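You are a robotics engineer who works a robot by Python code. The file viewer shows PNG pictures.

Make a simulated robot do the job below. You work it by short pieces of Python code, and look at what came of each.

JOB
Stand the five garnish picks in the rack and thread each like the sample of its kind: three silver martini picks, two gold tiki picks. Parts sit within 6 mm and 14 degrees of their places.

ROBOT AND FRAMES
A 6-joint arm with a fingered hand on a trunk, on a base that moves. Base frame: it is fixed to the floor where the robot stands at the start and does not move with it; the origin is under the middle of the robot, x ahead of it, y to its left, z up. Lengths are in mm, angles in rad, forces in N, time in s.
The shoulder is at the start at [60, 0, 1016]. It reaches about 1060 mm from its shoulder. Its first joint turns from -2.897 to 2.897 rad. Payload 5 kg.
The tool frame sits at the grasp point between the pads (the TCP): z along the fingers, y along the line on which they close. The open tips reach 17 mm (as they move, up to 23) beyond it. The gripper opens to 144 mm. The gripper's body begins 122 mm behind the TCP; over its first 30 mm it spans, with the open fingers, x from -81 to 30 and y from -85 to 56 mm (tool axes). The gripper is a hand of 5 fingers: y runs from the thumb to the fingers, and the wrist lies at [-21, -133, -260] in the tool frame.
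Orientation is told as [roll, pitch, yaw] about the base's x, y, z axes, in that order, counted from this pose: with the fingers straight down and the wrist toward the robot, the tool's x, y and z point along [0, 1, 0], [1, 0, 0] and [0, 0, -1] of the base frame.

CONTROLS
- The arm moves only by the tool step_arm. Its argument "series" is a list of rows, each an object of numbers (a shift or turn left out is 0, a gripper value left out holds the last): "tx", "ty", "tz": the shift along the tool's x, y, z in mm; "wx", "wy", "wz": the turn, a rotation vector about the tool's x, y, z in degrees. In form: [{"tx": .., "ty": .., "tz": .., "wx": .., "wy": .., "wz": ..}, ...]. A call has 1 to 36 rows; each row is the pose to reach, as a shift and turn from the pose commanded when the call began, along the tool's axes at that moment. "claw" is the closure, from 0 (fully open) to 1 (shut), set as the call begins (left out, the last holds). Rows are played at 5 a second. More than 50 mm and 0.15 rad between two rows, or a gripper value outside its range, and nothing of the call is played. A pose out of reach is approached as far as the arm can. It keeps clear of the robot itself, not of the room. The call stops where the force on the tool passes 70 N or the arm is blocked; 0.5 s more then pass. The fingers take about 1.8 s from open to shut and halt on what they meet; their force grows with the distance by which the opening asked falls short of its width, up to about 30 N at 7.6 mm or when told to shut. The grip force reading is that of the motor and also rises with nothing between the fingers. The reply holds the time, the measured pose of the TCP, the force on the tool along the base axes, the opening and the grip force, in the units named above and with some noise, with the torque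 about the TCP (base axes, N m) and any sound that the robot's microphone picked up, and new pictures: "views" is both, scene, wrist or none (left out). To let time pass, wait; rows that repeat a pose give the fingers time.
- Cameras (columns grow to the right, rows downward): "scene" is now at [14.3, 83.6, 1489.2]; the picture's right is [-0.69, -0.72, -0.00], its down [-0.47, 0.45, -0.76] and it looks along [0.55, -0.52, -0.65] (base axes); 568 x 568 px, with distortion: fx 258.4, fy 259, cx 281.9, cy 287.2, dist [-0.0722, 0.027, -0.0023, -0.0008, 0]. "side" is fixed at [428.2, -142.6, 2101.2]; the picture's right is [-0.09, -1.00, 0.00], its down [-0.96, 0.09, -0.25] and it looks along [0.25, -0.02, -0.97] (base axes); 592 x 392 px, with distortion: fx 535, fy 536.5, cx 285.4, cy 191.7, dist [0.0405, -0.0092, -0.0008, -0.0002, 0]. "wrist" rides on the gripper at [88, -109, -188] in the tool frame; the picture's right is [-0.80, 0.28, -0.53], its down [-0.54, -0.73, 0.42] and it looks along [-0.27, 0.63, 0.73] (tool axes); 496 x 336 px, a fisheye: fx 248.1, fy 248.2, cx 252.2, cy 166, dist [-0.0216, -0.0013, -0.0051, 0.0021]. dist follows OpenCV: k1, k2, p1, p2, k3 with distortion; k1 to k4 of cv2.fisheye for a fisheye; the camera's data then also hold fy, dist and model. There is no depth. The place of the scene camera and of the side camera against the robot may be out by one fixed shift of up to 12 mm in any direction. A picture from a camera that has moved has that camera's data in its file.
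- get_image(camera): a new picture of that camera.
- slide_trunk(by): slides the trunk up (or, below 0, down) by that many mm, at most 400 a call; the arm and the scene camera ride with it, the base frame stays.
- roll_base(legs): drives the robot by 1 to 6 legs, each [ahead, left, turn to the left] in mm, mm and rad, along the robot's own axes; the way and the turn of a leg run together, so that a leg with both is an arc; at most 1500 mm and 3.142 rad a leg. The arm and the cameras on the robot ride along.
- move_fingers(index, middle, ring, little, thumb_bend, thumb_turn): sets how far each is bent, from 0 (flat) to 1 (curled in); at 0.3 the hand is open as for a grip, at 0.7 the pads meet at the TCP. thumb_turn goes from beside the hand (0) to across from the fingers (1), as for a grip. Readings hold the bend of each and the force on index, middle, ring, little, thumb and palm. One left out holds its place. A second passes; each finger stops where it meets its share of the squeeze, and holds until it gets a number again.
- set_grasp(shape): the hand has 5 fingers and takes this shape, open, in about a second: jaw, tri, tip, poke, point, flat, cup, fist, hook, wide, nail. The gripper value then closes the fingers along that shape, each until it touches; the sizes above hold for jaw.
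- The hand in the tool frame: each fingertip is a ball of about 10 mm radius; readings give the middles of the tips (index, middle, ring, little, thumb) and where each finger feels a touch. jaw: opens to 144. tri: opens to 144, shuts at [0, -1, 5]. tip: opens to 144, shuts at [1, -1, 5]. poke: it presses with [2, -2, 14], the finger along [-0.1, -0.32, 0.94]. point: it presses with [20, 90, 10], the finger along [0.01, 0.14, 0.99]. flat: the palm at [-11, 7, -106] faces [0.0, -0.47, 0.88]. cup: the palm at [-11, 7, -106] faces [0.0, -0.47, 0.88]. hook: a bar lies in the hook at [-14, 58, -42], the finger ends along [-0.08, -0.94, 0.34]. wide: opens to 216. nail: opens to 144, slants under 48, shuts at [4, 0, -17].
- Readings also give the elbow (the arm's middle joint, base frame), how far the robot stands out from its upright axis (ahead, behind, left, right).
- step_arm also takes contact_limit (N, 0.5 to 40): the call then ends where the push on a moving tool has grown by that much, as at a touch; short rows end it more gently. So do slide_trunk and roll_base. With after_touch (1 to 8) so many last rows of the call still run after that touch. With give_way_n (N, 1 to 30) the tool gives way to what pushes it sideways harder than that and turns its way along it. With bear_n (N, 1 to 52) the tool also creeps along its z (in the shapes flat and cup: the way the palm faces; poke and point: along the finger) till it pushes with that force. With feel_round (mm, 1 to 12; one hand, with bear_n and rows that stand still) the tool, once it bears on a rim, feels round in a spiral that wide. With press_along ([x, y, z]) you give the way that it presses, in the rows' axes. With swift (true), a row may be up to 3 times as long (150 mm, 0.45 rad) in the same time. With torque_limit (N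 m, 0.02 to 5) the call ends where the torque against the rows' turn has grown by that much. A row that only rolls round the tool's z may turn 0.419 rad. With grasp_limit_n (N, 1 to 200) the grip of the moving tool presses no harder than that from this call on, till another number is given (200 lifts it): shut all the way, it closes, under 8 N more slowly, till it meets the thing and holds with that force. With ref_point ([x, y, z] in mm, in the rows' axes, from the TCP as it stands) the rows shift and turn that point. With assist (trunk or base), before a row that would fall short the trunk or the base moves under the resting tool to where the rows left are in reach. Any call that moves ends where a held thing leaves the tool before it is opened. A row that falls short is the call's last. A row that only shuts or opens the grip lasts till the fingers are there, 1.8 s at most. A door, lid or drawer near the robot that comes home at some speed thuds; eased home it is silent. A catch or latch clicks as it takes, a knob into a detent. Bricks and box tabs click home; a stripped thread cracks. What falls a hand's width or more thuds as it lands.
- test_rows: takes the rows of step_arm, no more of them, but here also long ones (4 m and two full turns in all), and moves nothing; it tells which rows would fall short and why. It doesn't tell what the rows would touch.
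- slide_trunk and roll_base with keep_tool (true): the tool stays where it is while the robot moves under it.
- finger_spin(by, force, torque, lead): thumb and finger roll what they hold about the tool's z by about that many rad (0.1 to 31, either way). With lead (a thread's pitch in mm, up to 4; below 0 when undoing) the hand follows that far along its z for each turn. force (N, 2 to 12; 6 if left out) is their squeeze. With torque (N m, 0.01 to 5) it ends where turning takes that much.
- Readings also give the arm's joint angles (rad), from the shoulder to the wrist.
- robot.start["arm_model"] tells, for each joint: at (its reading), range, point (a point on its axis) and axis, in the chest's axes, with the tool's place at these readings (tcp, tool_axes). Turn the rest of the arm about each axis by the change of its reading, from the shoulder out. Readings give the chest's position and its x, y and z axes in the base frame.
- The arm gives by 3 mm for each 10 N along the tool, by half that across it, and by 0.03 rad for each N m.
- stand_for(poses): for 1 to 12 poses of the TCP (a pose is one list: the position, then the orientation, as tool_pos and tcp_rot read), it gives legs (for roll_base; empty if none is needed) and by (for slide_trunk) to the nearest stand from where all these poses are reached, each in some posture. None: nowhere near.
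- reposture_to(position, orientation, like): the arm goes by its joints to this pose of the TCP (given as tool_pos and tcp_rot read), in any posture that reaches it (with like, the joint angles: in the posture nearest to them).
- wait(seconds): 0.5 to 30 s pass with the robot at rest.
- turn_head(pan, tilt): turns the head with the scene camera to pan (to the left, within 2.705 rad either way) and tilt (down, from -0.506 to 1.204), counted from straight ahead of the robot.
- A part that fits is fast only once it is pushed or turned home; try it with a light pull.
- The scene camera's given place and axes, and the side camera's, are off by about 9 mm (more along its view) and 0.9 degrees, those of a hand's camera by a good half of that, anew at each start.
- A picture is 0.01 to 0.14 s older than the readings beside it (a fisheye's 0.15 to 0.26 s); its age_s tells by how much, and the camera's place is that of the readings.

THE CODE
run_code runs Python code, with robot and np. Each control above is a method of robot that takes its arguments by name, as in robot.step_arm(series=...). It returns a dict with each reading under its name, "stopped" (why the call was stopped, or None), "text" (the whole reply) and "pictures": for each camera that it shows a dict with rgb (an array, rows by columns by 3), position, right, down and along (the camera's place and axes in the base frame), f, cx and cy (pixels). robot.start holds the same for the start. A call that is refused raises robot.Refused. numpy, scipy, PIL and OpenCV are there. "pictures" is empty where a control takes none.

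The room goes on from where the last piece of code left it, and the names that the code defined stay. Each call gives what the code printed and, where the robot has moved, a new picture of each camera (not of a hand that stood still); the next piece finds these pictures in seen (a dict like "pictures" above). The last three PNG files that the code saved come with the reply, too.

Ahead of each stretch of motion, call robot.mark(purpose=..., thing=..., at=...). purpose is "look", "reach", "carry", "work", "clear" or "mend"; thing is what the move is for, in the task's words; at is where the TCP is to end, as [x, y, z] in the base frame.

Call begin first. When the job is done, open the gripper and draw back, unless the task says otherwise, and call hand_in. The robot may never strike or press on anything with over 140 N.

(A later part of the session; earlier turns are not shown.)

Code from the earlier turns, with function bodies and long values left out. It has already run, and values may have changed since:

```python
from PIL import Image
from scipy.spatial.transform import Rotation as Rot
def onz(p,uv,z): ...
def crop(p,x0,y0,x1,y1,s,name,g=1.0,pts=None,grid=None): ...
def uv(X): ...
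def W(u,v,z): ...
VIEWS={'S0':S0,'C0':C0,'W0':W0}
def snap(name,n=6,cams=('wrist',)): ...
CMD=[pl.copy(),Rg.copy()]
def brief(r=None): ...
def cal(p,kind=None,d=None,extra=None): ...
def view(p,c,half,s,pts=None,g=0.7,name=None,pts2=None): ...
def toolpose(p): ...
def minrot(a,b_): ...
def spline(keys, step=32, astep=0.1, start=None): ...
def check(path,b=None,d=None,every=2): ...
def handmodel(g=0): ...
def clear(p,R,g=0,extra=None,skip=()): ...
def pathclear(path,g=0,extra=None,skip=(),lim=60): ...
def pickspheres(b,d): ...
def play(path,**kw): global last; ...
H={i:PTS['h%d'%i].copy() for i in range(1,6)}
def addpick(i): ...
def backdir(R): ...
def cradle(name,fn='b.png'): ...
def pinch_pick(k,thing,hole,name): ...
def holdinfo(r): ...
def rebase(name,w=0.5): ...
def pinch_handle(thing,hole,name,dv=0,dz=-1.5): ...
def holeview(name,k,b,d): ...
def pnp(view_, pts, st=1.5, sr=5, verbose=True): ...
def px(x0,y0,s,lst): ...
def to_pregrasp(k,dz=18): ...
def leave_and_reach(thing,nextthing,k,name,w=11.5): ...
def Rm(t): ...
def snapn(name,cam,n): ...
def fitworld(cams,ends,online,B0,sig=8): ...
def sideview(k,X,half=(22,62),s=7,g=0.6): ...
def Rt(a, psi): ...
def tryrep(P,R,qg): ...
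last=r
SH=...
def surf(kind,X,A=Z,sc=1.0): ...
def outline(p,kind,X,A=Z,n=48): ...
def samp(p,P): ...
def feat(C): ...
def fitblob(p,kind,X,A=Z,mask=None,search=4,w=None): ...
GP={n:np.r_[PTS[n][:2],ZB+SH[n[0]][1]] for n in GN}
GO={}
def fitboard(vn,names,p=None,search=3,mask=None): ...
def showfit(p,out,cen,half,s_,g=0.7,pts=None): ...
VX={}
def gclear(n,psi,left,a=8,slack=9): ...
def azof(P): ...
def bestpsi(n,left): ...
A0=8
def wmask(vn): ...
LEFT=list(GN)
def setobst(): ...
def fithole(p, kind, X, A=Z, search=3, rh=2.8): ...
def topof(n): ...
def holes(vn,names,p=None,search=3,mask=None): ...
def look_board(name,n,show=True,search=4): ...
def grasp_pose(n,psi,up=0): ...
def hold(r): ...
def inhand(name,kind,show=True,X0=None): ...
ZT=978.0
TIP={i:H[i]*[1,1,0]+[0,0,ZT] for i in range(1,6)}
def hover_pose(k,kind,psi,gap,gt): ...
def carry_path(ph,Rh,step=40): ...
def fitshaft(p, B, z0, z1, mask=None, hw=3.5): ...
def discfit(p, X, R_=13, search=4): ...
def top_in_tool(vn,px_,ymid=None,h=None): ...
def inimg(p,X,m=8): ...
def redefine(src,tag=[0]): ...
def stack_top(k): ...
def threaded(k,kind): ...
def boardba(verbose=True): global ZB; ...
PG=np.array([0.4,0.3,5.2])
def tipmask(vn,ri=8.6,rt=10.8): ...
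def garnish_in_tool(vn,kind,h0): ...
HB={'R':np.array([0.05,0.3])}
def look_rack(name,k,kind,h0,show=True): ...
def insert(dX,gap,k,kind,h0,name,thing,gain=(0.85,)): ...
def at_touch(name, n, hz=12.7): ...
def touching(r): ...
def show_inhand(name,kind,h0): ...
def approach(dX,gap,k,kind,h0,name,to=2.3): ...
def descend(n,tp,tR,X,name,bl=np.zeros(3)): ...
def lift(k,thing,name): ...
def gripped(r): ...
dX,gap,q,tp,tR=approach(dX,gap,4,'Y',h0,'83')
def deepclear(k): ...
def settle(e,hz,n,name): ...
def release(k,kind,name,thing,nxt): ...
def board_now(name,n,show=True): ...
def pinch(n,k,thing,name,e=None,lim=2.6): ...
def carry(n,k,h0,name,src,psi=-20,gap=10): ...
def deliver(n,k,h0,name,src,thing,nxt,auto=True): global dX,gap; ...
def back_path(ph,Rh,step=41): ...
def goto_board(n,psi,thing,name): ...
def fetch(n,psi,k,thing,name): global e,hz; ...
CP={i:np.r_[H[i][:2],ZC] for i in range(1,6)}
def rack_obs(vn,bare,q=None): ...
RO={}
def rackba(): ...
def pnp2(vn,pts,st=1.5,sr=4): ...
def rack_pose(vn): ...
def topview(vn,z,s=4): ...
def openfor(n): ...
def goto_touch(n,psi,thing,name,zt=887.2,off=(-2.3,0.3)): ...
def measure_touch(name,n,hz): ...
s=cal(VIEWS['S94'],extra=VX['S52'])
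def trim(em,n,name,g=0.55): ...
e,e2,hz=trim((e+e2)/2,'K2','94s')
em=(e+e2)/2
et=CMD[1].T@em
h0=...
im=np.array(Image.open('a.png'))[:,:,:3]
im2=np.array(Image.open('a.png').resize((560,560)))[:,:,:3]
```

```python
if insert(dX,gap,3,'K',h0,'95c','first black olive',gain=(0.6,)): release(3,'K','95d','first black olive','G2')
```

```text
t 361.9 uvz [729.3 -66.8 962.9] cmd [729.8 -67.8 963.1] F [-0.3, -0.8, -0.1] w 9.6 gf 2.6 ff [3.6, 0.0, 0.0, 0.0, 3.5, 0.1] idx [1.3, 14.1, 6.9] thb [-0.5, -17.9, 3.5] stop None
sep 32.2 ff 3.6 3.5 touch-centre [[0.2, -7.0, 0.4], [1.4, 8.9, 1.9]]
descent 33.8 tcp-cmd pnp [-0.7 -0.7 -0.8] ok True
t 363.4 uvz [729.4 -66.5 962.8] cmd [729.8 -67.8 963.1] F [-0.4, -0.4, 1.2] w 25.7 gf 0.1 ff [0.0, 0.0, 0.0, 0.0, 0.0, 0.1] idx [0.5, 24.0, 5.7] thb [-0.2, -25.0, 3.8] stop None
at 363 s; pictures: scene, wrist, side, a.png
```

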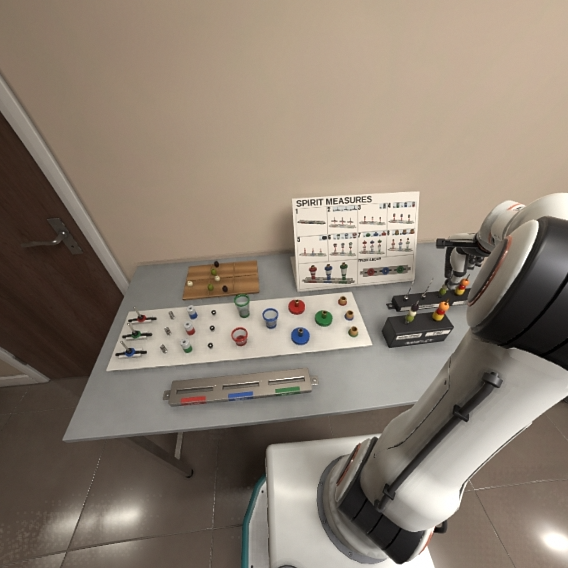

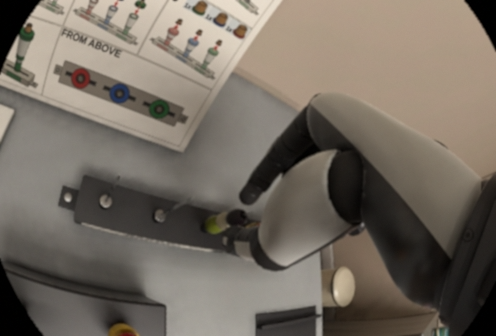

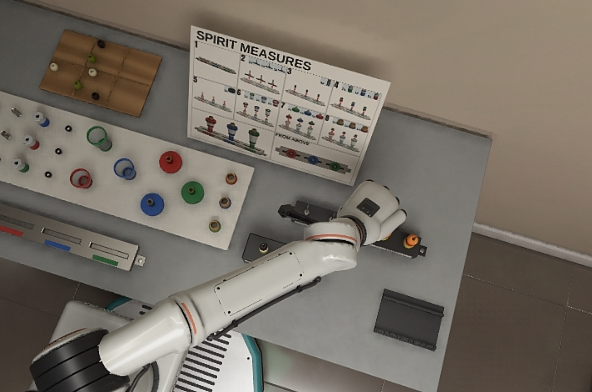

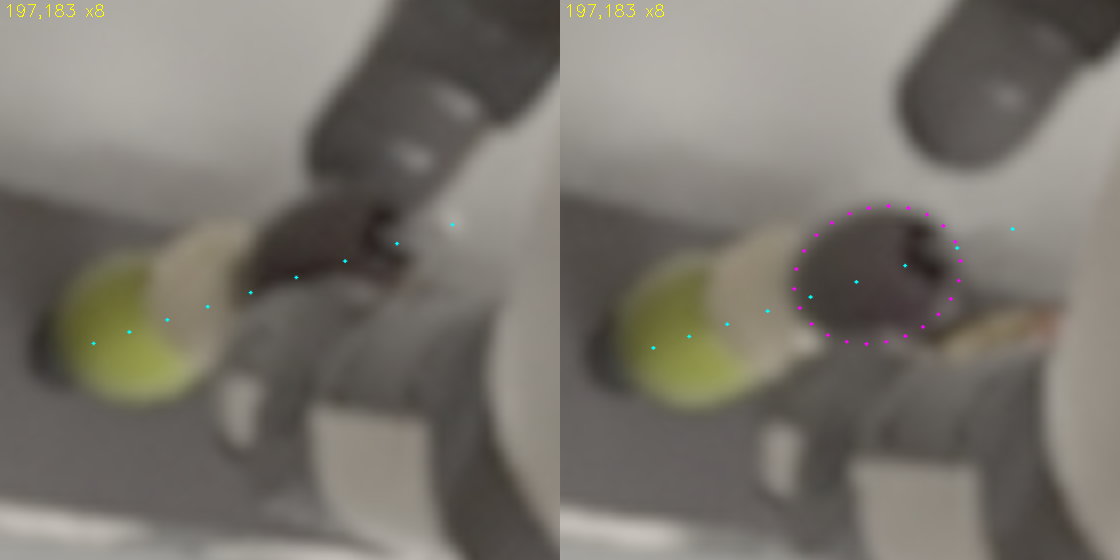

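```python
def fetch2(n,psi,k,thing,name,zt=887.2,off=(-2.2,-0.3)):
    global e,e2,hz
    kind=n[0]; e,e2,hz=goto_touch(n,psi,thing,name,zt,off)
    mix=lambda:(e+e2)/2 if kind in 'GK' and np.linalg.norm(e-e2)<1.5 else e
    def bad(): et=CMD[1].T@mix(); return abs(et[0])>1.7 or abs(et[1])>(1.3 if kind in 'GK' else 1.8)
    if np.linalg.norm(mix())>4 or touching(last)>5: print('CHECK FIRST'); return None
    if bad():
        R_=CMD[1].copy(); ff=last['finger forces']; load=ff[0]+ff[4]; dz=(-0.6 if zt<887.5 else 0) if load<0.35 else np.clip((load-1.0)*0.4,0,1.0)
        r=play([(CMD[0]+mix()*0.6+[0,0,dz],R_)]*2); brief(r); snap(name+'s',5); e,e2,hz=measure_touch(name+'s',n,12.7 if touching(r)>0.35 and zt<889 else hz+dz)
        if bad(): print('CHECK FIRST'); return None
    ec=np.array([0,0,-0.8]) if hz>13 and kind=='W' else None
    if not pinch(n,k,thing,name+'c',e=ec): return None
    h0=2*SH[kind][1]-(hz if ec is None else hz-0.6)-0.2; show_inhand(name+'c',kind,h0); return h0
h0=fetch2('G2',2,2,'second green olive','96',zt=887.6)
```

```text
rows 28 ik worst 0.0 margin [2.11 1.33 0.56 1.92 1.88 2.19]
clearance {'W2': (6, 26)}
t 369.9 uvz [854.1 678.9 889.2] cmd [853.5 679.7 887.6] F [-0.1, 0.1, 0.1] w 25.2 gf 0.0 ff [0.4, 0.0, 0.1, 0.1, 0.3, 0.0] idx [0.2, 22.8, 6.2] thb [-0.2, -25.0, 3.8] stop None
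touch [[4.3, 25.6, 17.9], None, None, None, None]
hole [248.5 213.7] con 0.73 garnish-pinch uv [ 0.3 -1.4] tool [-1.4  0.3]
outline [0.2 0.2] tool [0.2 0.2] n 18 rms 0.21 gr 0.14
t 370.6 uvz [854.2 678.8 889.3] cmd [853.5 679.7 887.6] F [0.1, -0.9, 1.2] w 15.4 gf 2.7 ff [2.9, 0.0, 0.1, 0.0, 1.8, 0.1] idx [0.8, 16.6, 6.0] thb [0.0, -19.9, 4.1] stop None
sep 36.6 ff 2.9 1.8 touch-centre [[2.4, -2.5, 5.0], [0.3, 9.4, 1.4]]
hole [246.9 212.7] con 0.76 garnish-pinch uv [0.  0.7] tool [0.7 0. ]
t 371.8 uvz [853.4 679.1 910. ] cmd [853.5 679.7 909.6] F [0.0, 0.1, 0.1] w 13.0 gf 2.5 ff [2.7, 0.0, 0.1, 0.0, 2.7, 0.1] idx [1.4, 16.5, 6.3] thb [0.7, -18.6, 3.4] stop None
sep 35.2 ff 2.7 2.7 touch-centre [[-0.4, -8.0, 0.3], [-1.1, 8.1, 2.7]]
hole [246.7 213.1] con 0.78 outline n 16 rms 0.24 gr -0.54 hole-outline [0.8 0.2] tilt [ 2.  -2.2] top above pinch 10.3 prior 10.9
centre in tool [ 1.5 -0.3  6.2]
at 372 s; pictures: scene, wrist, side, a.png
```

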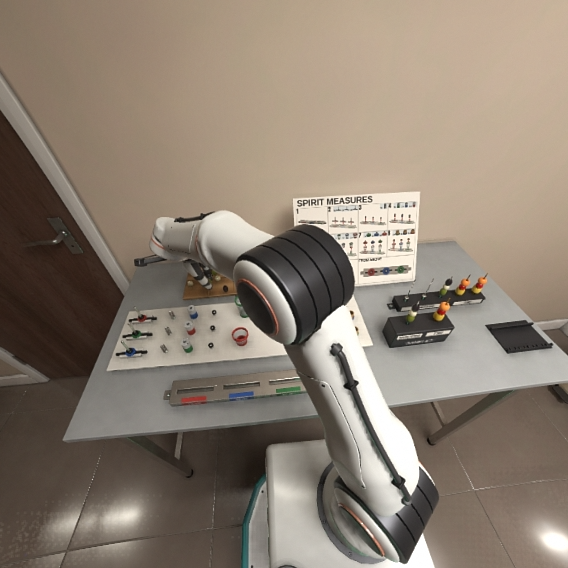

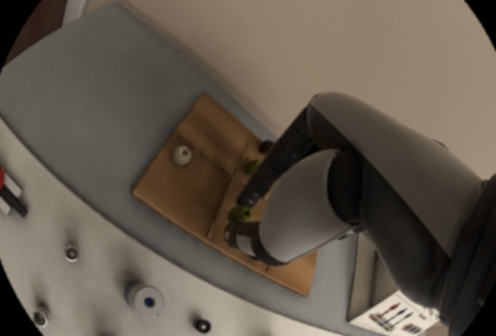

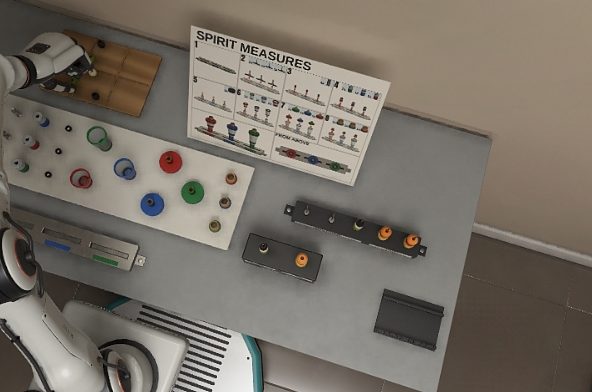

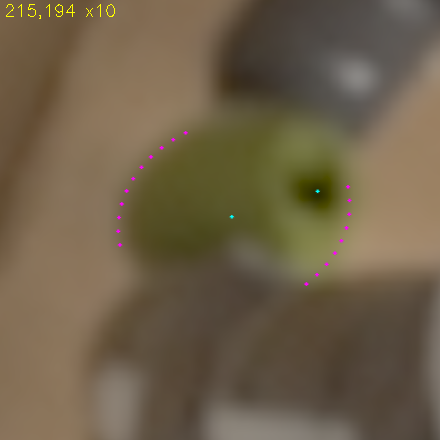

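```python
BL=W(0.4,1.3,0); RB=W(0.2,1.3,-1.0)
deliver('G2',2,h0,'97','96c','second green olive','W2')
```

```text
hole [246.7 213.1] con 0.78 outline n 16 rms 0.24 gr -0.54 hole-outline [0.8 0.2] tilt [ 2.  -2.2] top above pinch 10.3 prior 10.9
rows 21 ik worst 0.0 margin [2.2  1.32 0.55 1.95 1.89 2.27]
clearance {'pick2': (5, 20)}
t 377.1 uvz [ 726.7   -8.7 1006.1] cmd [ 728.2   -7.7 1005.5] F [0.3, 0.5, -0.5] w 13.0 gf 2.1 ff [2.7, 0.0, 0.1, 0.0, 2.7, 0.0] idx [1.4, 16.5, 6.3] thb [0.7, -18.6, 3.4] stop None
sep 35.2 ff 2.7 2.7 touch-centre [[-0.7, -8.6, 1.0], [0.5, 8.0, 2.6]]
hole [246.4 212.8] con 0.77 outline n 21 rms 0.13 gr -0.62 hole-outline [0.2 0.7] tilt [-1.1 -0.6] top above pinch 11.5 prior 10.9
res {1: [-0.0, -0.1], 2: [0.1, 0.0], 's': [-0.3, 0.3], 'dR': [-0.0, 0.0], 'dB': [0.0, 0.0], 'dG': [0.0, -0.1]} | tcp-cmd pnp [-1.3 -3.9 -0.8] cam [-0.9  0.1 -0.2] enc [-1.5 -0.9  0.6]
shaft n 4 lat [0. 0.] | lower hole - tip [-0.3 -2.2] along 1.8 gap 8.7 | centre - tip [-0.6 -2.3]
t 378.0 uvz [727.2  -7.7 999.1] cmd [728.1  -6.9 999.1] F [0.3, 0.5, 0.4] w 13.0 gf 2.3 ff [2.6, 0.0, 0.1, 0.0, 2.7, 0.0] idx [1.4, 16.5, 6.3] thb [0.7, -18.6, 3.4] stop None
hole [246.5 212.7] con 0.78 outline n 19 rms 0.13 gr -0.58 hole-outline [0.2 0.6] tilt [-0.7 -0.9] top above pinch 11.5 prior 10.9
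res {1: [0.2, 0.2], 2: [-0.1, -0.2], 's': [-0.2, 0.1], 'dR': [0.0, -0.1], 'dB': [0.0, 0.0], 'dG': [-0.0, 0.0]} | tcp-cmd pnp [-0.4 -2.1  0.2] cam [-0.6  0.3 -1.3] enc [-1.  -0.9  0. ]
shaft n 11 lat [-0.2 -0.1] | lower hole - tip [0.7 0.5] along -0.2 gap 3.3 | centre - tip [0.5 0.4]
drift beyond command [1.1 1.9]
clear at depth {'tiki': 37, 'pick1': 28, 'pick3': 19, 'stack3': 30, 'rack': 37}
t 381.1 uvz [726.5  -7.7 947.9] cmd [727.7  -7.2 948.5] F [0.1, 0.1, 0.5] w 13.0 gf 2.7 ff [2.5, 0.0, 0.0, 0.1, 2.7, 0.1] idx [1.4, 16.5, 6.3] thb [0.7, -18.6, 3.4] stop None
sep 35.2 ff 2.5 2.7 touch-centre [[-0.6, -7.9, 0.7], [0.5, 8.9, 2.8]]
descent 50.6 tcp-cmd pnp [-0.5 -1.3 -2.3] ok True
t 382.4 uvz [726.6  -7.9 948.2] cmd [727.7  -7.2 948.5] F [0.3, -0.2, -0.4] w 24.8 gf 0.1 ff [0.0, 0.0, 0.0, 0.1, 0.0, 0.0] idx [1.1, 23.4, 6.1] thb [0.0, -24.9, 3.3] stop None
at 382 s; pictures: scene, wrist, side, a.png
```

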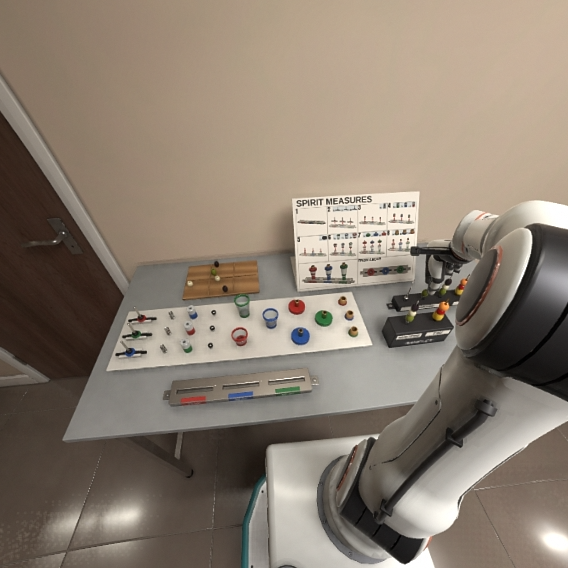

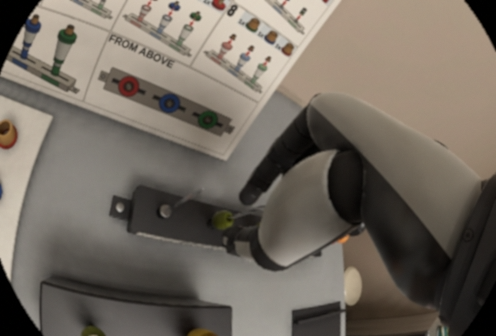

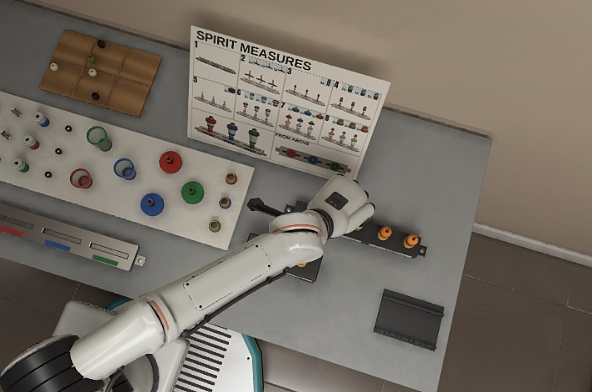

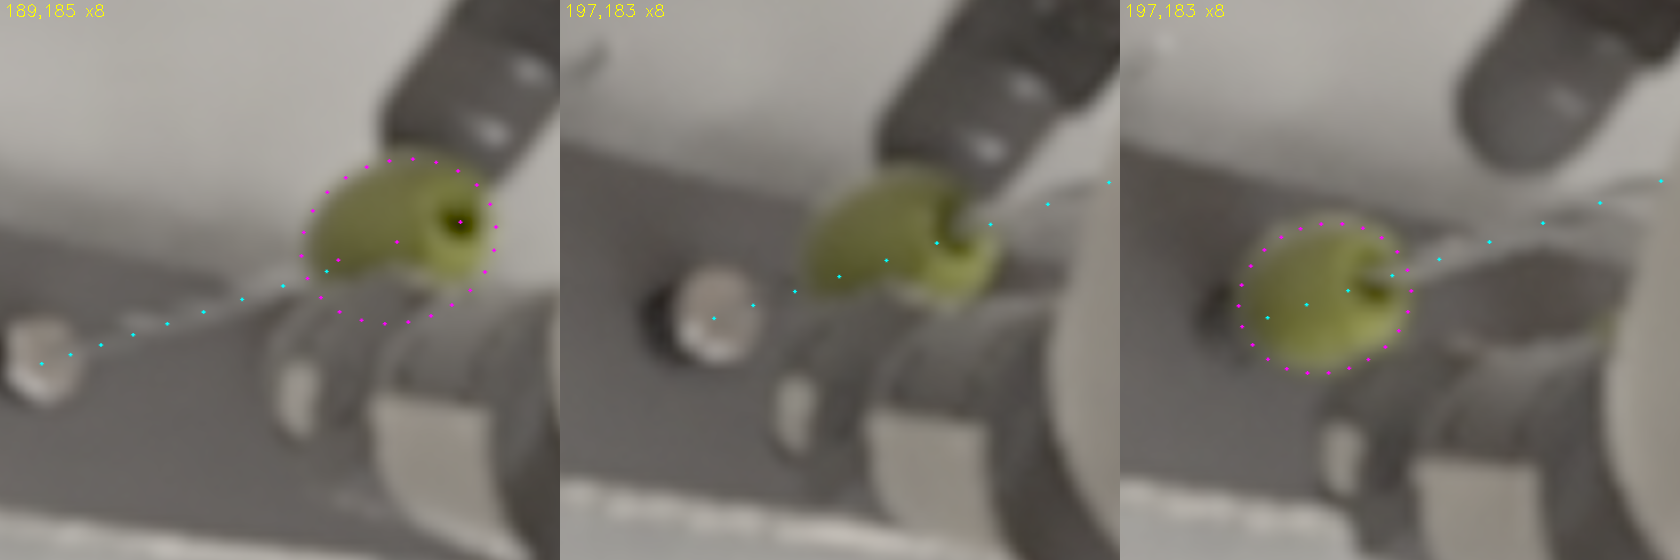

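```python
def ribclear(n,psi,g0,g1):
    R=Rt(A0,psi); m=99
    for g in np.linspace(g0,g1,4):
        for y in (g+9.5+2.5,-(g+10.5+5.0)):
            for x in (-5,0,5):
                Y=uv(GP[n]+R@np.array([x,y,12.5]))[0]
                m=min(m,abs(Y[1]-(603+(Y[0]-835)*3/155))-1.8,abs(Y[1]-(688.5+(Y[0]-835)*4/155))-1.8,abs(Y[0]-(908+(770-Y[1])*7/210))-1.8)
    return m
for n,rng in (('W2',range(-40,11,5)),('K3',range(-10,41,10)),('W1',range(30,81,10)),('K1',range(-10,41,10)),('G1',range(-30,71,10))):
    left=[x for x in LEFT if not(n in('G1','W1','K1') and x in ('W2','K3'))]
    print(n,[(p_,round(gclear(n,p_,left,slack=6)),round(ribclear(n,p_,13.5,SH[n[0]][0]-1.5),1)) for p_ in rng])
```

```text
W2 [(-40, 13, np.float64(-1.4)), (-35, 11, np.float64(-0.6)), (-30, 9, np.float64(0.9)), (-25, 7, np.float64(2.3)), (-20, 5, np.float64(3.6)), (-15, 2, np.float64(4.7)), (-10, 0, np.float64(5.7)), (-5, -3, np.float64(6.6)), (0, -5, np.float64(7.3)), (5, -8, np.float64(7.4)), (10, -10, np.float64(6.9))]
K3 [(-10, 22, np.float64(12.8)), (0, 17, np.float64(17.1)), (10, 13, np.float64(13.2)), (20, 11, np.float64(8.5)), (30, 11, np.float64(4.4)), (40, 13, np.float64(0.8))]
W1 [(30, 62, np.float64(-1.3)), (40, 62, np.float64(-1.2)), (50, 63, np.float64(0.9)), (60, 61, np.float64(3.8)), (70, 57, np.float64(7.2)), (80, 53, np.float64(11.2))]
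K1 [(-10, -1, np.float64(10.8)), (0, -1, np.float64(15.7)), (10, 0, np.float64(12.7)), (20, 3, np.float64(8.5)), (30, 7, np.float64(4.7)), (40, 12, np.float64(1.3))]
G1 [(-30, 0, np.float64(-1.6)), (-20, -4, np.float64(-1.0)), (-10, -5, np.float64(-0.9)), (0, -3, np.float64(0.2)), (10, 2, np.float64(-0.9)), (20, 7, np.float64(-1.4)), (30, 12, np.float64(-1.8)), (40, 17, np.float64(-1.7)), (50, 21, np.float64(-1.8)), (60, 25, np.float64(-1.2)), (70, 29, np.float64(-0.1))]
at 382 s; pictures: none, as the robot has not moved
```

```python
h0=fetch2('W2',-26,2,'second onion','98',zt=887.0,off=(-2.0,-0.3))
```

```text
rows 27 ik worst 0.0 margin [2.21 1.31 0.55 1.77 1.42 2.04]
clearance {'pick2': (11, 0), 'G1': (8, 25)}
t 387.9 uvz [898.3 661.8 888.4] cmd [898.1 661.7 887. ] F [0.2, 0.6, 4.0] w 24.9 gf 0.1 ff [1.9, 0.1, 0.0, 0.0, 1.7, 0.1] idx [1.1, 23.4, 6.1] thb [0.0, -24.9, 3.3] stop None
touch [[4.7, 25.1, 17.8], None, None, None, [5.3, -29.5, 17.8]]
hole [243.5 214.9] con 0.71 garnish-pinch uv [-0.1 -0.8] tool [-0.7  0.2]
outline [-0.  -0.2] tool [-0.2  0.1] n 21 rms 0.59 gr -0.39
t 389.1 uvz [898.8 661.9 888.6] cmd [898.1 661.7 888.2] F [0.9, -0.5, 3.0] w 12.9 gf 2.0 ff [5.0, 0.0, 0.0, 0.0, 2.3, 0.1] idx [2.1, 16.6, 5.5] thb [0.4, -18.1, 4.6] stop None
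sep 34.8 ff 5.0 2.3 touch-centre [[0.6, -2.4, 7.2], [-1.4, 9.6, 1.8]]
hole [243.9 215. ] con 0.62 garnish-pinch uv [-0.1 -1.4] tool [-1.3  0.5]
t 391.1 uvz [899.  661.3 909.8] cmd [898.1 661.7 910.2] F [0.8, -0.4, 0.0] w 12.9 gf 2.9 ff [2.8, 0.0, 0.0, 0.0, 2.6, 0.1] idx [2.1, 16.6, 5.5] thb [0.4, -18.1, 4.6] stop None
sep 34.8 ff 2.8 2.6 touch-centre [[-0.5, -7.3, 1.6], [-1.7, 9.5, 1.4]]
hole [243.7 215.1] con 0.82 outline n 11 rms 0.26 gr -0.39 hole-outline [-0.7  1.1] tilt [0. 0.] top above pinch 4.8 prior 4.2
centre in tool [-0.   0.5  9.4]
at 391 s; pictures: scene, wrist, side, a.png
```

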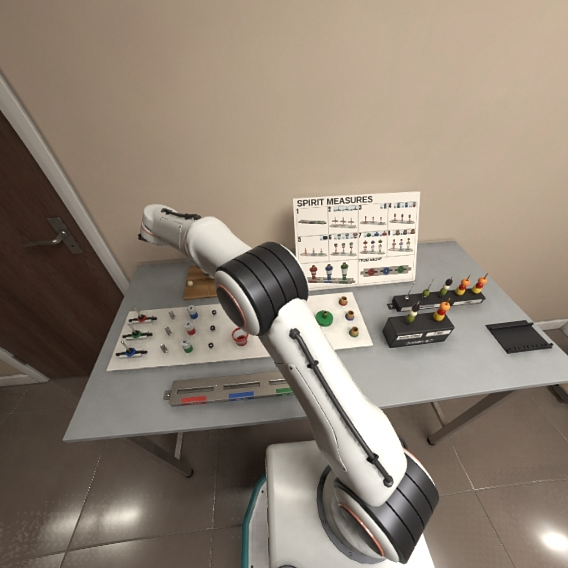

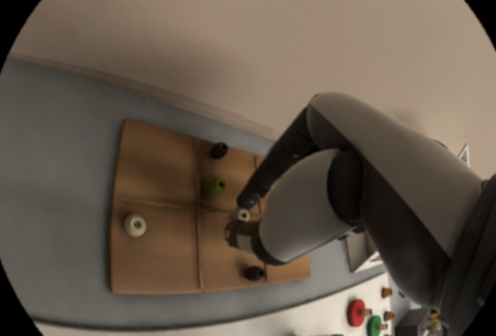

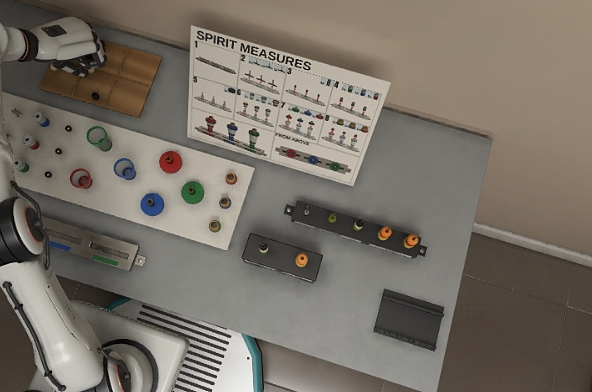

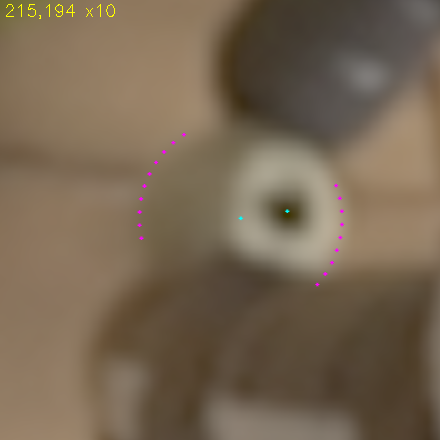

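```python
for vn,bare in (('W95b',[1,2]),('W97a',[1,2]),('W97b',[1,2]),('W97c',[1,2])): RO[vn]=rack_obs(vn,bare)[3]
MSH=rackba()
for i in range(1,3): TIP[i]=np.r_[CP[i][:2],ZT]; H[i]=np.r_[CP[i][:2],H[i][2]]
for vn in ('W91b','W95b','W97a','W97b','W97c'):
    o=rack_obs(vn,[1,2,3] if vn=='W91b' else [1,2])[3]; f=lambda ks:pnp2(vn,[(a[0],a[1],a[2],a[3]*0.7) for k,a in o.items() if k in ks])[1]
    full=f(list(o)); print(vn,'no2',uv(f([1,'s','dR','dB','dG'])-full)[0].round(1),'none',uv(f(['s','dR','dB','dG'])-full)[0].round(1),'discs',uv(f(['dR','dB','dG'])-full)[0].round(1),'cam prior',uv(toolpose(VIEWS[vn])[0]+MSH-full)[0].round(1))
Image.fromarray(crop(cal(VIEWS['W97b']),0,0,300,336,3,None,0.6)).save('a.png')
```

```text
rms 0.37 common shift [[-1.  -2.7  0.4]] {1: [-0.3, -0.3, 0.0], 2: [-0.2, 0.2, 0.0], 3: [0.2, -0.0, 0.0], 4: [-0.0, 0.0, -0.0], 5: [0.2, 0.0, 0.0], 's': [-0.0, -0.5, -1.8], 'dR': [0.6, 0.1, -1.8], 'dB': [0.5, 0.6, -1.7], 'dG': [0.8, 0.4, -2.2]}
W91b no2 [ 0.1 -0.  -0.2] none [ 0.3 -0.1 -0.3] discs [ 0.3 -0.2 -0.3] cam prior [-0.5 -1.6 -1.2]
W95b no2 [ 0.1 -0.  -0.1] none [ 0.1  0.  -0.1] discs [-0.  -0.   0.1] cam prior [0.7 0.2 0.4]
W97a no2 [-0.   0.   0.2] none [ 0.1  0.1 -0. ] discs [-0.3  0.2  0.5] cam prior [-0.6  1.2  0.9]
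W97b no2 [ 0.1 -0.1 -0.4] none [ 0.1 -0.2 -0.3] discs [ 0.  -0.2 -0.1] cam prior [-1.2 -0.3 -1.2]
W97c no2 [ 0.  -0.  -0.1] none [-0.1 -0.2  0.2] discs [-0.1 -0.3  0.2] cam prior [-0.9 -0.6  1.8]
at 391 s; pictures: a.png
```

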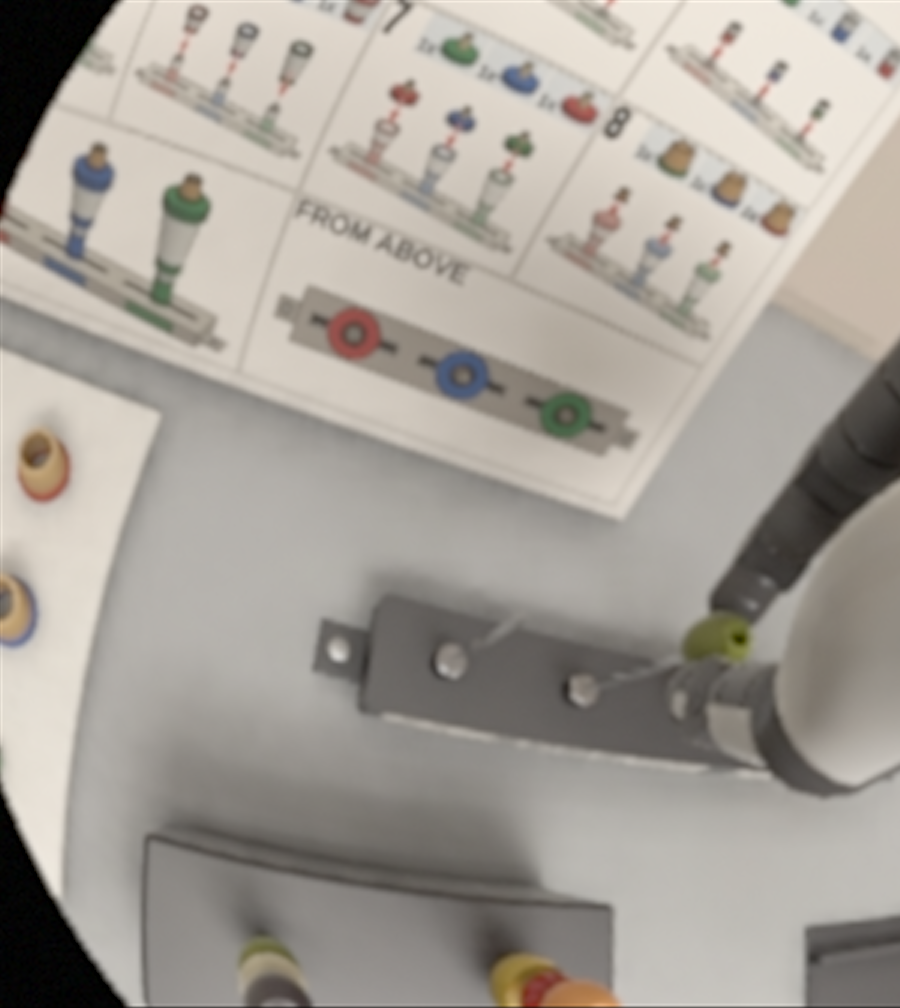

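```python
BL=W(0.6,1.5,0); RB=W(0.3,1.6,-0.5)
deliver('W2',2,h0,'99','98c','second onion','K3')
```

```text
hole [243.7 215.1] con 0.82 outline n 11 rms 0.26 gr -0.39 hole-outline [-0.7  1.1] tilt [0. 0.] top above pinch 4.8 prior 4.2
rows 20 ik worst 0.0 margin [2.21 1.32 0.55 1.78 1.46 2.11]
clearance {'pick2': (2, 19)}
t 395.8 uvz [ 727.3   -7.1 1006.3] cmd [ 728.3   -5.3 1005.3] F [-0.2, -0.5, 0.3] w 12.9 gf 2.8 ff [2.4, 0.1, 0.0, 0.0, 2.6, 0.1] idx [2.1, 16.6, 5.5] thb [0.4, -18.1, 4.6] stop None
sep 34.8 ff 2.4 2.6 touch-centre [[-0.9, -7.2, 1.9], [-1.1, 9.4, 1.3]]
hole [243.7 215.3] con 0.68 outline n 17 rms 0.27 gr -0.57 hole-outline [-0.6  0.9] tilt [-3.5  2.8] top above pinch 5.6 prior 4.2
res {1: [0.1, -0.0], 's': [-0.1, 0.1], 'dR': [-0.0, 0.0], 'dB': [-0.0, -0.0], 'dG': [0.1, -0.0]} | tcp-cmd pnp [-0.3 -3.2 -0.2] cam [ 0.4 -0.1  0.7] enc [-1.  -1.8  1. ]
shaft n 6 lat [0.3 0.2] | lower hole - tip [ 0.4 -2.4] along 2.4 gap 9.7 | centre - tip [-0.1 -2. ]
t 397.5 uvz [728.1  -6.5 996.8] cmd [727.3  -4.4 998. ] F [-0.2, -0.4, -0.4] w 12.9 gf 2.3 ff [2.6, 0.0, 0.0, 0.1, 2.5, 0.0] idx [2.1, 16.6, 5.5] thb [0.4, -18.1, 4.6] stop None
hole [243.8 215.3] con 0.68 outline n 17 rms 0.25 gr -0.57 hole-outline [-0.7  1. ] tilt [-4.   3.3] top above pinch 5.8 prior 4.2
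res {1: [-0.0, 0.0], 's': [-0.1, 0.2], 'dR': [-0.0, -0.0], 'dB': [0.0, 0.0], 'dG': [0.0, -0.0]} | tcp-cmd pnp [-0.1 -3.5 -1.3] cam [-1.4  0.7 -1.2] enc [ 0.7 -2.  -1.2]
shaft n 4 lat [-0.5 -0.3] | lower hole - tip [ 0.6 -1.6] along 1.7 gap 1.3 | centre - tip [-0.  -1.1]
drift beyond command [ 1.2 -0. ]
clear at depth {'tiki': 36, 'pick1': 28, 'pick3': 20, 'stack3': 31, 'rack': 37}
t 400.2 uvz [726.4  -3.6 949.3] cmd [726.9  -3.3 949.7] F [0.8, 0.7, -0.3] w 12.9 gf 2.5 ff [2.5, 0.1, 0.0, 0.0, 2.4, 0.0] idx [2.1, 16.6, 5.5] thb [0.4, -18.1, 4.6] stop None
sep 34.8 ff 2.5 2.4 touch-centre [[-1.1, -7.0, 2.0], [-1.4, 8.1, 1.2]]
descent 48.2 tcp-cmd pnp [-0.6 -2.6  1.7] ok True
t 401.9 uvz [726.1  -3.8 948.9] cmd [726.9  -3.3 949.7] F [-0.6, 0.4, -0.9] w 25.3 gf 0.1 ff [0.0, 0.0, 0.0, 0.0, 0.0, 0.1] idx [1.0, 22.6, 4.5] thb [0.0, -24.2, 4.5] stop None
at 402 s; pictures: scene, wrist, side, a.png
```

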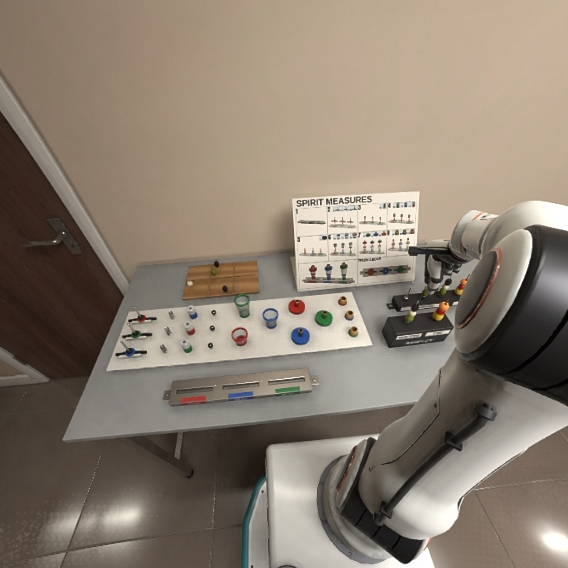

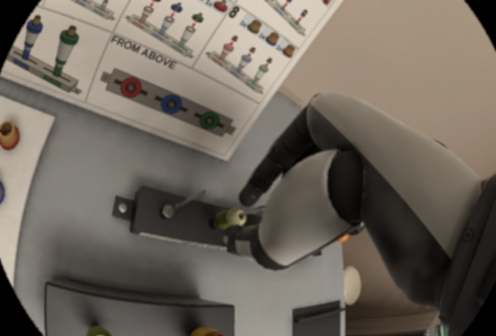

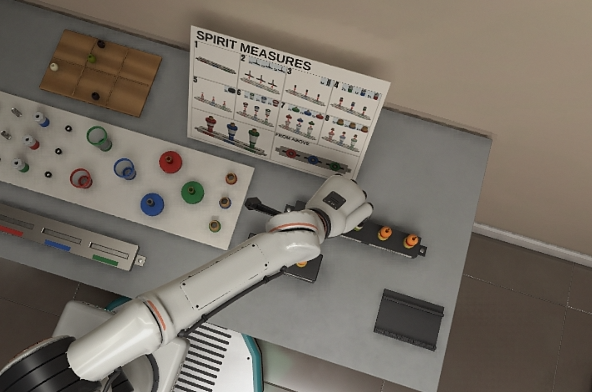

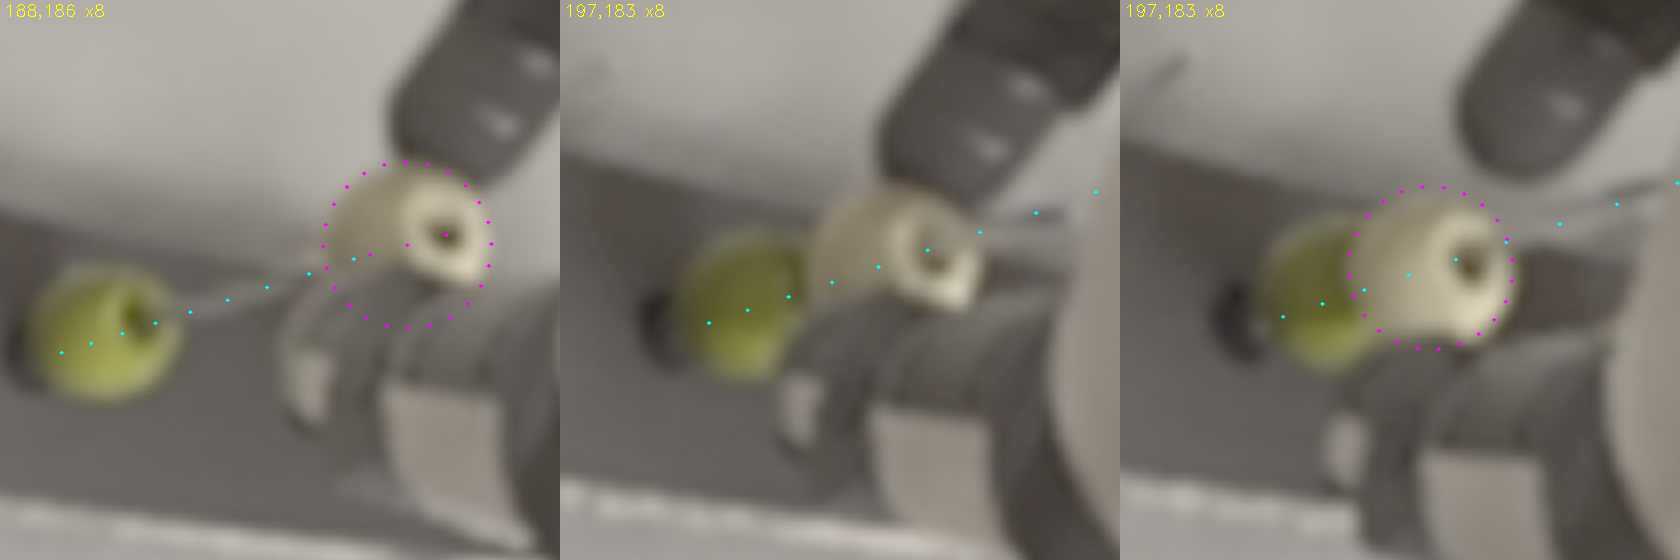

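```python
h0=fetch2('K3',5,2,'second black olive','100',zt=887.5,off=(-2.1,-0.4))
```

```text
rows 26 ik worst 0.0 margin [2.21 1.31 0.55 1.95 1.99 2.23]
clearance {'pick2': (10, 0)}
t 408.1 uvz [842.3 629.8 888.3] cmd [841.4 629.1 887.5] F [0.3, -0.2, -0.1] w 25.4 gf 0.0 ff [0.1, 0.1, 0.1, 0.0, 0.0, 0.1] idx [1.0, 22.6, 4.5] thb [0.0, -24.2, 4.5] stop None
touch None
hole [247.4 213.8] con 0.82 garnish-pinch uv [ 1.8 -2.1] tool [-2.3  1.6]
outline [ 1.8 -1.6] tool [-1.7  1.7] n 25 rms 0.14 gr -0.13
t 408.7 uvz [843.5 628.3 888.2] cmd [842.5 628.  887.5] F [0.0, -0.3, -0.4] w 25.4 gf 0.1 ff [0.1, 0.1, 0.0, 0.1, 0.1, 0.0] idx [1.0, 22.6, 4.5] thb [0.0, -24.2, 4.5] stop None
hole [245.2 212.8] con 0.81 garnish-pinch uv [1.1 0.5] tool [0.4 1.1]
outline [1.5 1. ] tool [0.8 1.5] n 25 rms 0.17 gr -0.13
CHECK FIRST
at 409 s; pictures: scene, wrist, side, a.png
```

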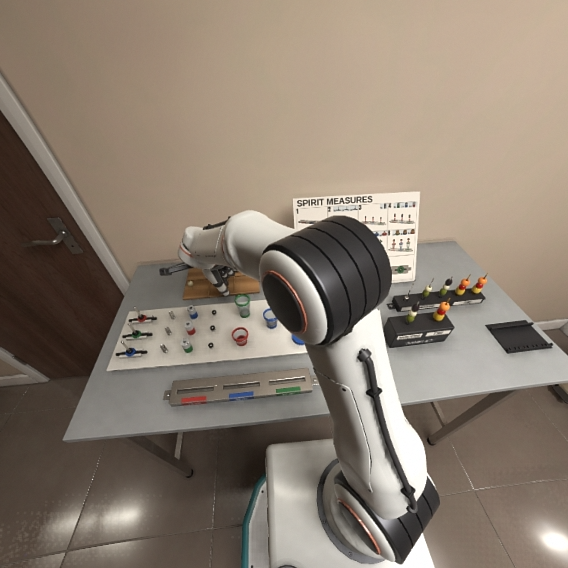

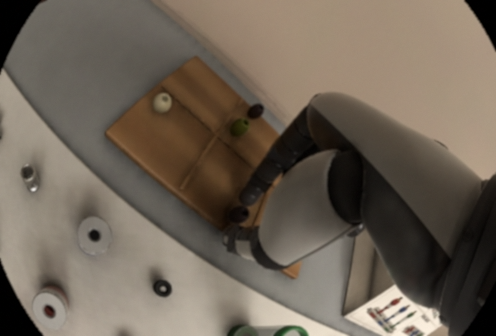

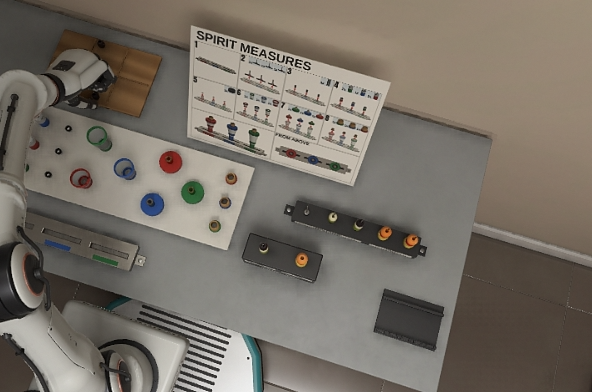

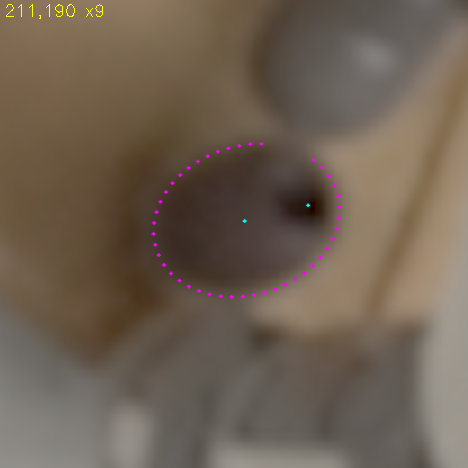

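```python
if pinch('K3',2,'second black olive','100c',e=CMD[1]@np.array([0.0,1.1,0])): h0=2*SH['K'][1]-13.3; show_inhand('100c','K',h0)
```

```text
t 409.7 uvz [843.2 628.9 889.1] cmd [843.6 628.1 887.5] F [0.6, 0.3, 1.9] w 9.6 gf 2.8 ff [4.1, 0.0, 0.0, 0.0, 3.4, 0.1] idx [1.5, 15.6, 7.2] thb [0.3, -17.3, 4.9] stop None
sep 33.0 ff 4.1 3.4 touch-centre [[1.6, -6.5, 1.1], [2.7, 8.5, 1.1]]
hole [244.7 212.2] con 0.8 garnish-pinch uv [0.7 1.6] tool [1.5 0.8]
t 411.0 uvz [843.6 627.2 909.4] cmd [843.6 628.1 909.5] F [-0.4, -1.0, 1.0] w 9.6 gf 2.4 ff [3.3, 0.0, 0.0, 0.0, 3.2, 0.0] idx [1.5, 15.6, 7.2] thb [0.3, -17.3, 4.9] stop None
sep 33.0 ff 3.3 3.2 touch-centre [[1.7, -7.8, -0.6], [2.5, 8.0, 1.0]]
hole [244.4 212. ] con 0.82 outline n 17 rms 0.08 gr 0.25 hole-outline [ 1.1 -0.2] tilt [ 3.9 -1.3] top above pinch 10.1 prior 8.3
centre in tool [2.7 0.8 7.6]
at 411 s; pictures: scene, wrist, side, a.png
```

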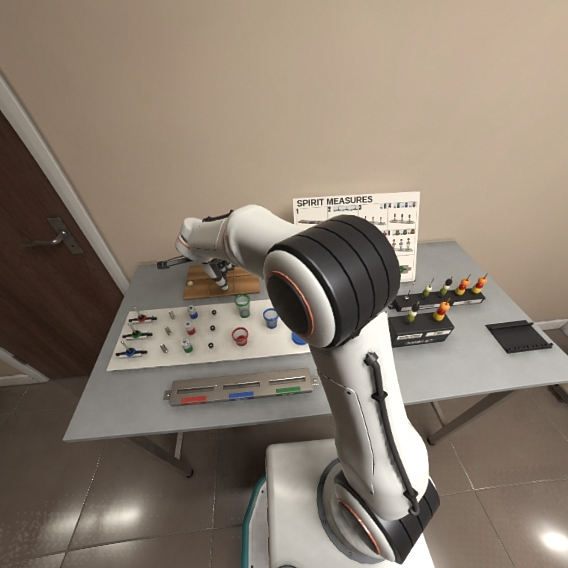

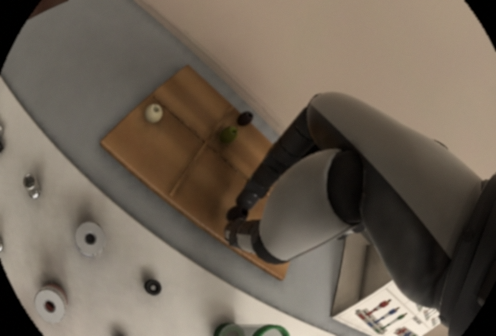

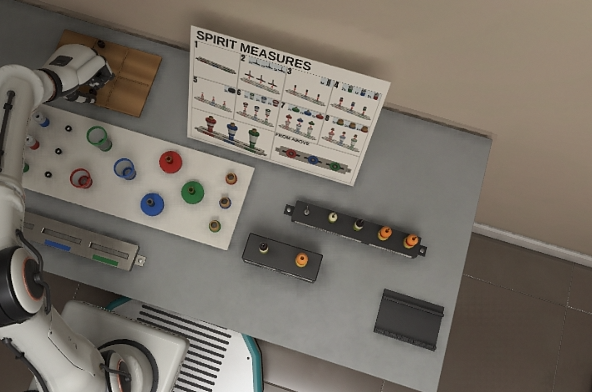

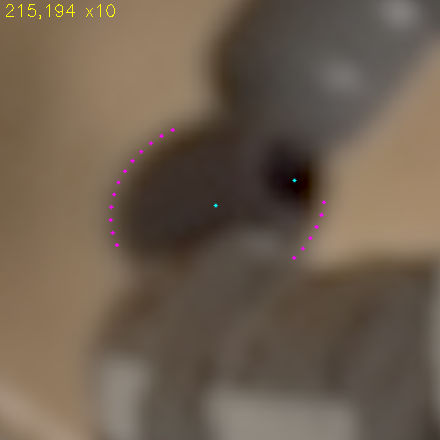

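```python
BL=W(0.7,1.2,0)
deliver('K3',2,h0,'101','100c','second black olive','G1')
```

```text
hole [244.4 212. ] con 0.82 outline n 17 rms 0.08 gr 0.25 hole-outline [ 1.1 -0.2] tilt [ 3.9 -1.3] top above pinch 10.1 prior 8.3
rows 19 ik worst 0.0 margin [2.2  1.32 0.55 2.   1.98 2.32]
clearance {'pick2': (4, 18)}
t 415.8 uvz [ 726.7   -7.1 1007.4] cmd [ 727.    -7.9 1006.2] F [0.0, 0.2, -0.4] w 9.6 gf 2.5 ff [3.1, 0.0, 0.0, 0.1, 2.9, 0.0] idx [1.5, 15.6, 7.2] thb [0.3, -17.3, 4.9] stop None
sep 33.0 ff 3.1 2.9 touch-centre [[2.1, -7.6, -0.5], [2.7, 8.2, 1.7]]
hole [244.2 212.2] con 0.84 outline n 18 rms 0.08 gr 0.33 hole-outline [1.  0.2] tilt [ 1.5 -2.4] top above pinch 10.1 prior 8.3
res {1: [0.1, -0.0], 's': [-0.2, 0.2], 'dR': [-0.0, -0.0], 'dB': [0.0, -0.0], 'dG': [-0.0, -0.0]} | tcp-cmd pnp [-1.  -1.9  0.1] cam [-0.2  1.2  0.7] enc [-0.3  0.9  1.2]
shaft n 0 lat [0. 0.] | lower hole - tip [-0.9  0.3] along -0.7 gap 9.6 | centre - tip [-0.6 -0.1]
t 416.7 uvz [726.8  -9.7 998.1] cmd [727.2  -9.4 998.9] F [0.3, -0.6, -0.4] w 9.6 gf 2.9 ff [3.1, 0.0, 0.0, 0.1, 3.0, 0.1] idx [1.5, 15.6, 7.2] thb [0.3, -17.3, 4.9] stop None
hole [244.1 212.2] con 0.84 outline n 18 rms 0.11 gr 0.34 hole-outline [0.9 0.2] tilt [ 1.4 -2.3] top above pinch 10.0 prior 8.3
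res {1: [0.0, -0.0], 's': [-0.1, 0.3], 'dR': [0.0, -0.0], 'dB': [-0.0, 0.0], 'dG': [0.0, -0.0]} | tcp-cmd pnp [ 0.2 -2.3  0.1] cam [0.  0.3 0.6] enc [-0.4 -0.3 -0.8]
shaft n 0 lat [0. 0.] | lower hole - tip [ 0.5 -1.4] along 1.5 gap 2.3 | centre - tip [ 0.8 -1.8]
drift beyond command [ 1.2 -0.3]
clear at depth {'tiki': 36, 'pick1': 30, 'pick3': 17, 'stack3': 29, 'rack': 37}
t 419.2 uvz [727.1  -8.8 965. ] cmd [726.9  -8.4 964.6] F [-0.7, -0.2, 1.0] w 9.6 gf 2.8 ff [3.0, 0.0, 0.0, 0.1, 3.0, 0.0] idx [1.5, 15.6, 7.2] thb [0.3, -17.3, 4.9] stop None
sep 33.0 ff 3.0 3.0 touch-centre [[1.2, -7.4, 0.3], [2.3, 8.6, 0.5]]
descent 34.3 tcp-cmd pnp [ 1.  -1.8 -0.7] ok True
t 420.9 uvz [727.   -8.9 965. ] cmd [726.9  -8.4 964.6] F [-0.4, -0.4, -0.3] w 29.0 gf 0.0 ff [0.1, 0.1, 0.0, 0.0, 0.0, 0.0] idx [-0.3, 22.9, 5.9] thb [0.2, -24.7, 4.4] stop None
at 421 s; pictures: scene, wrist, side, a.png
```

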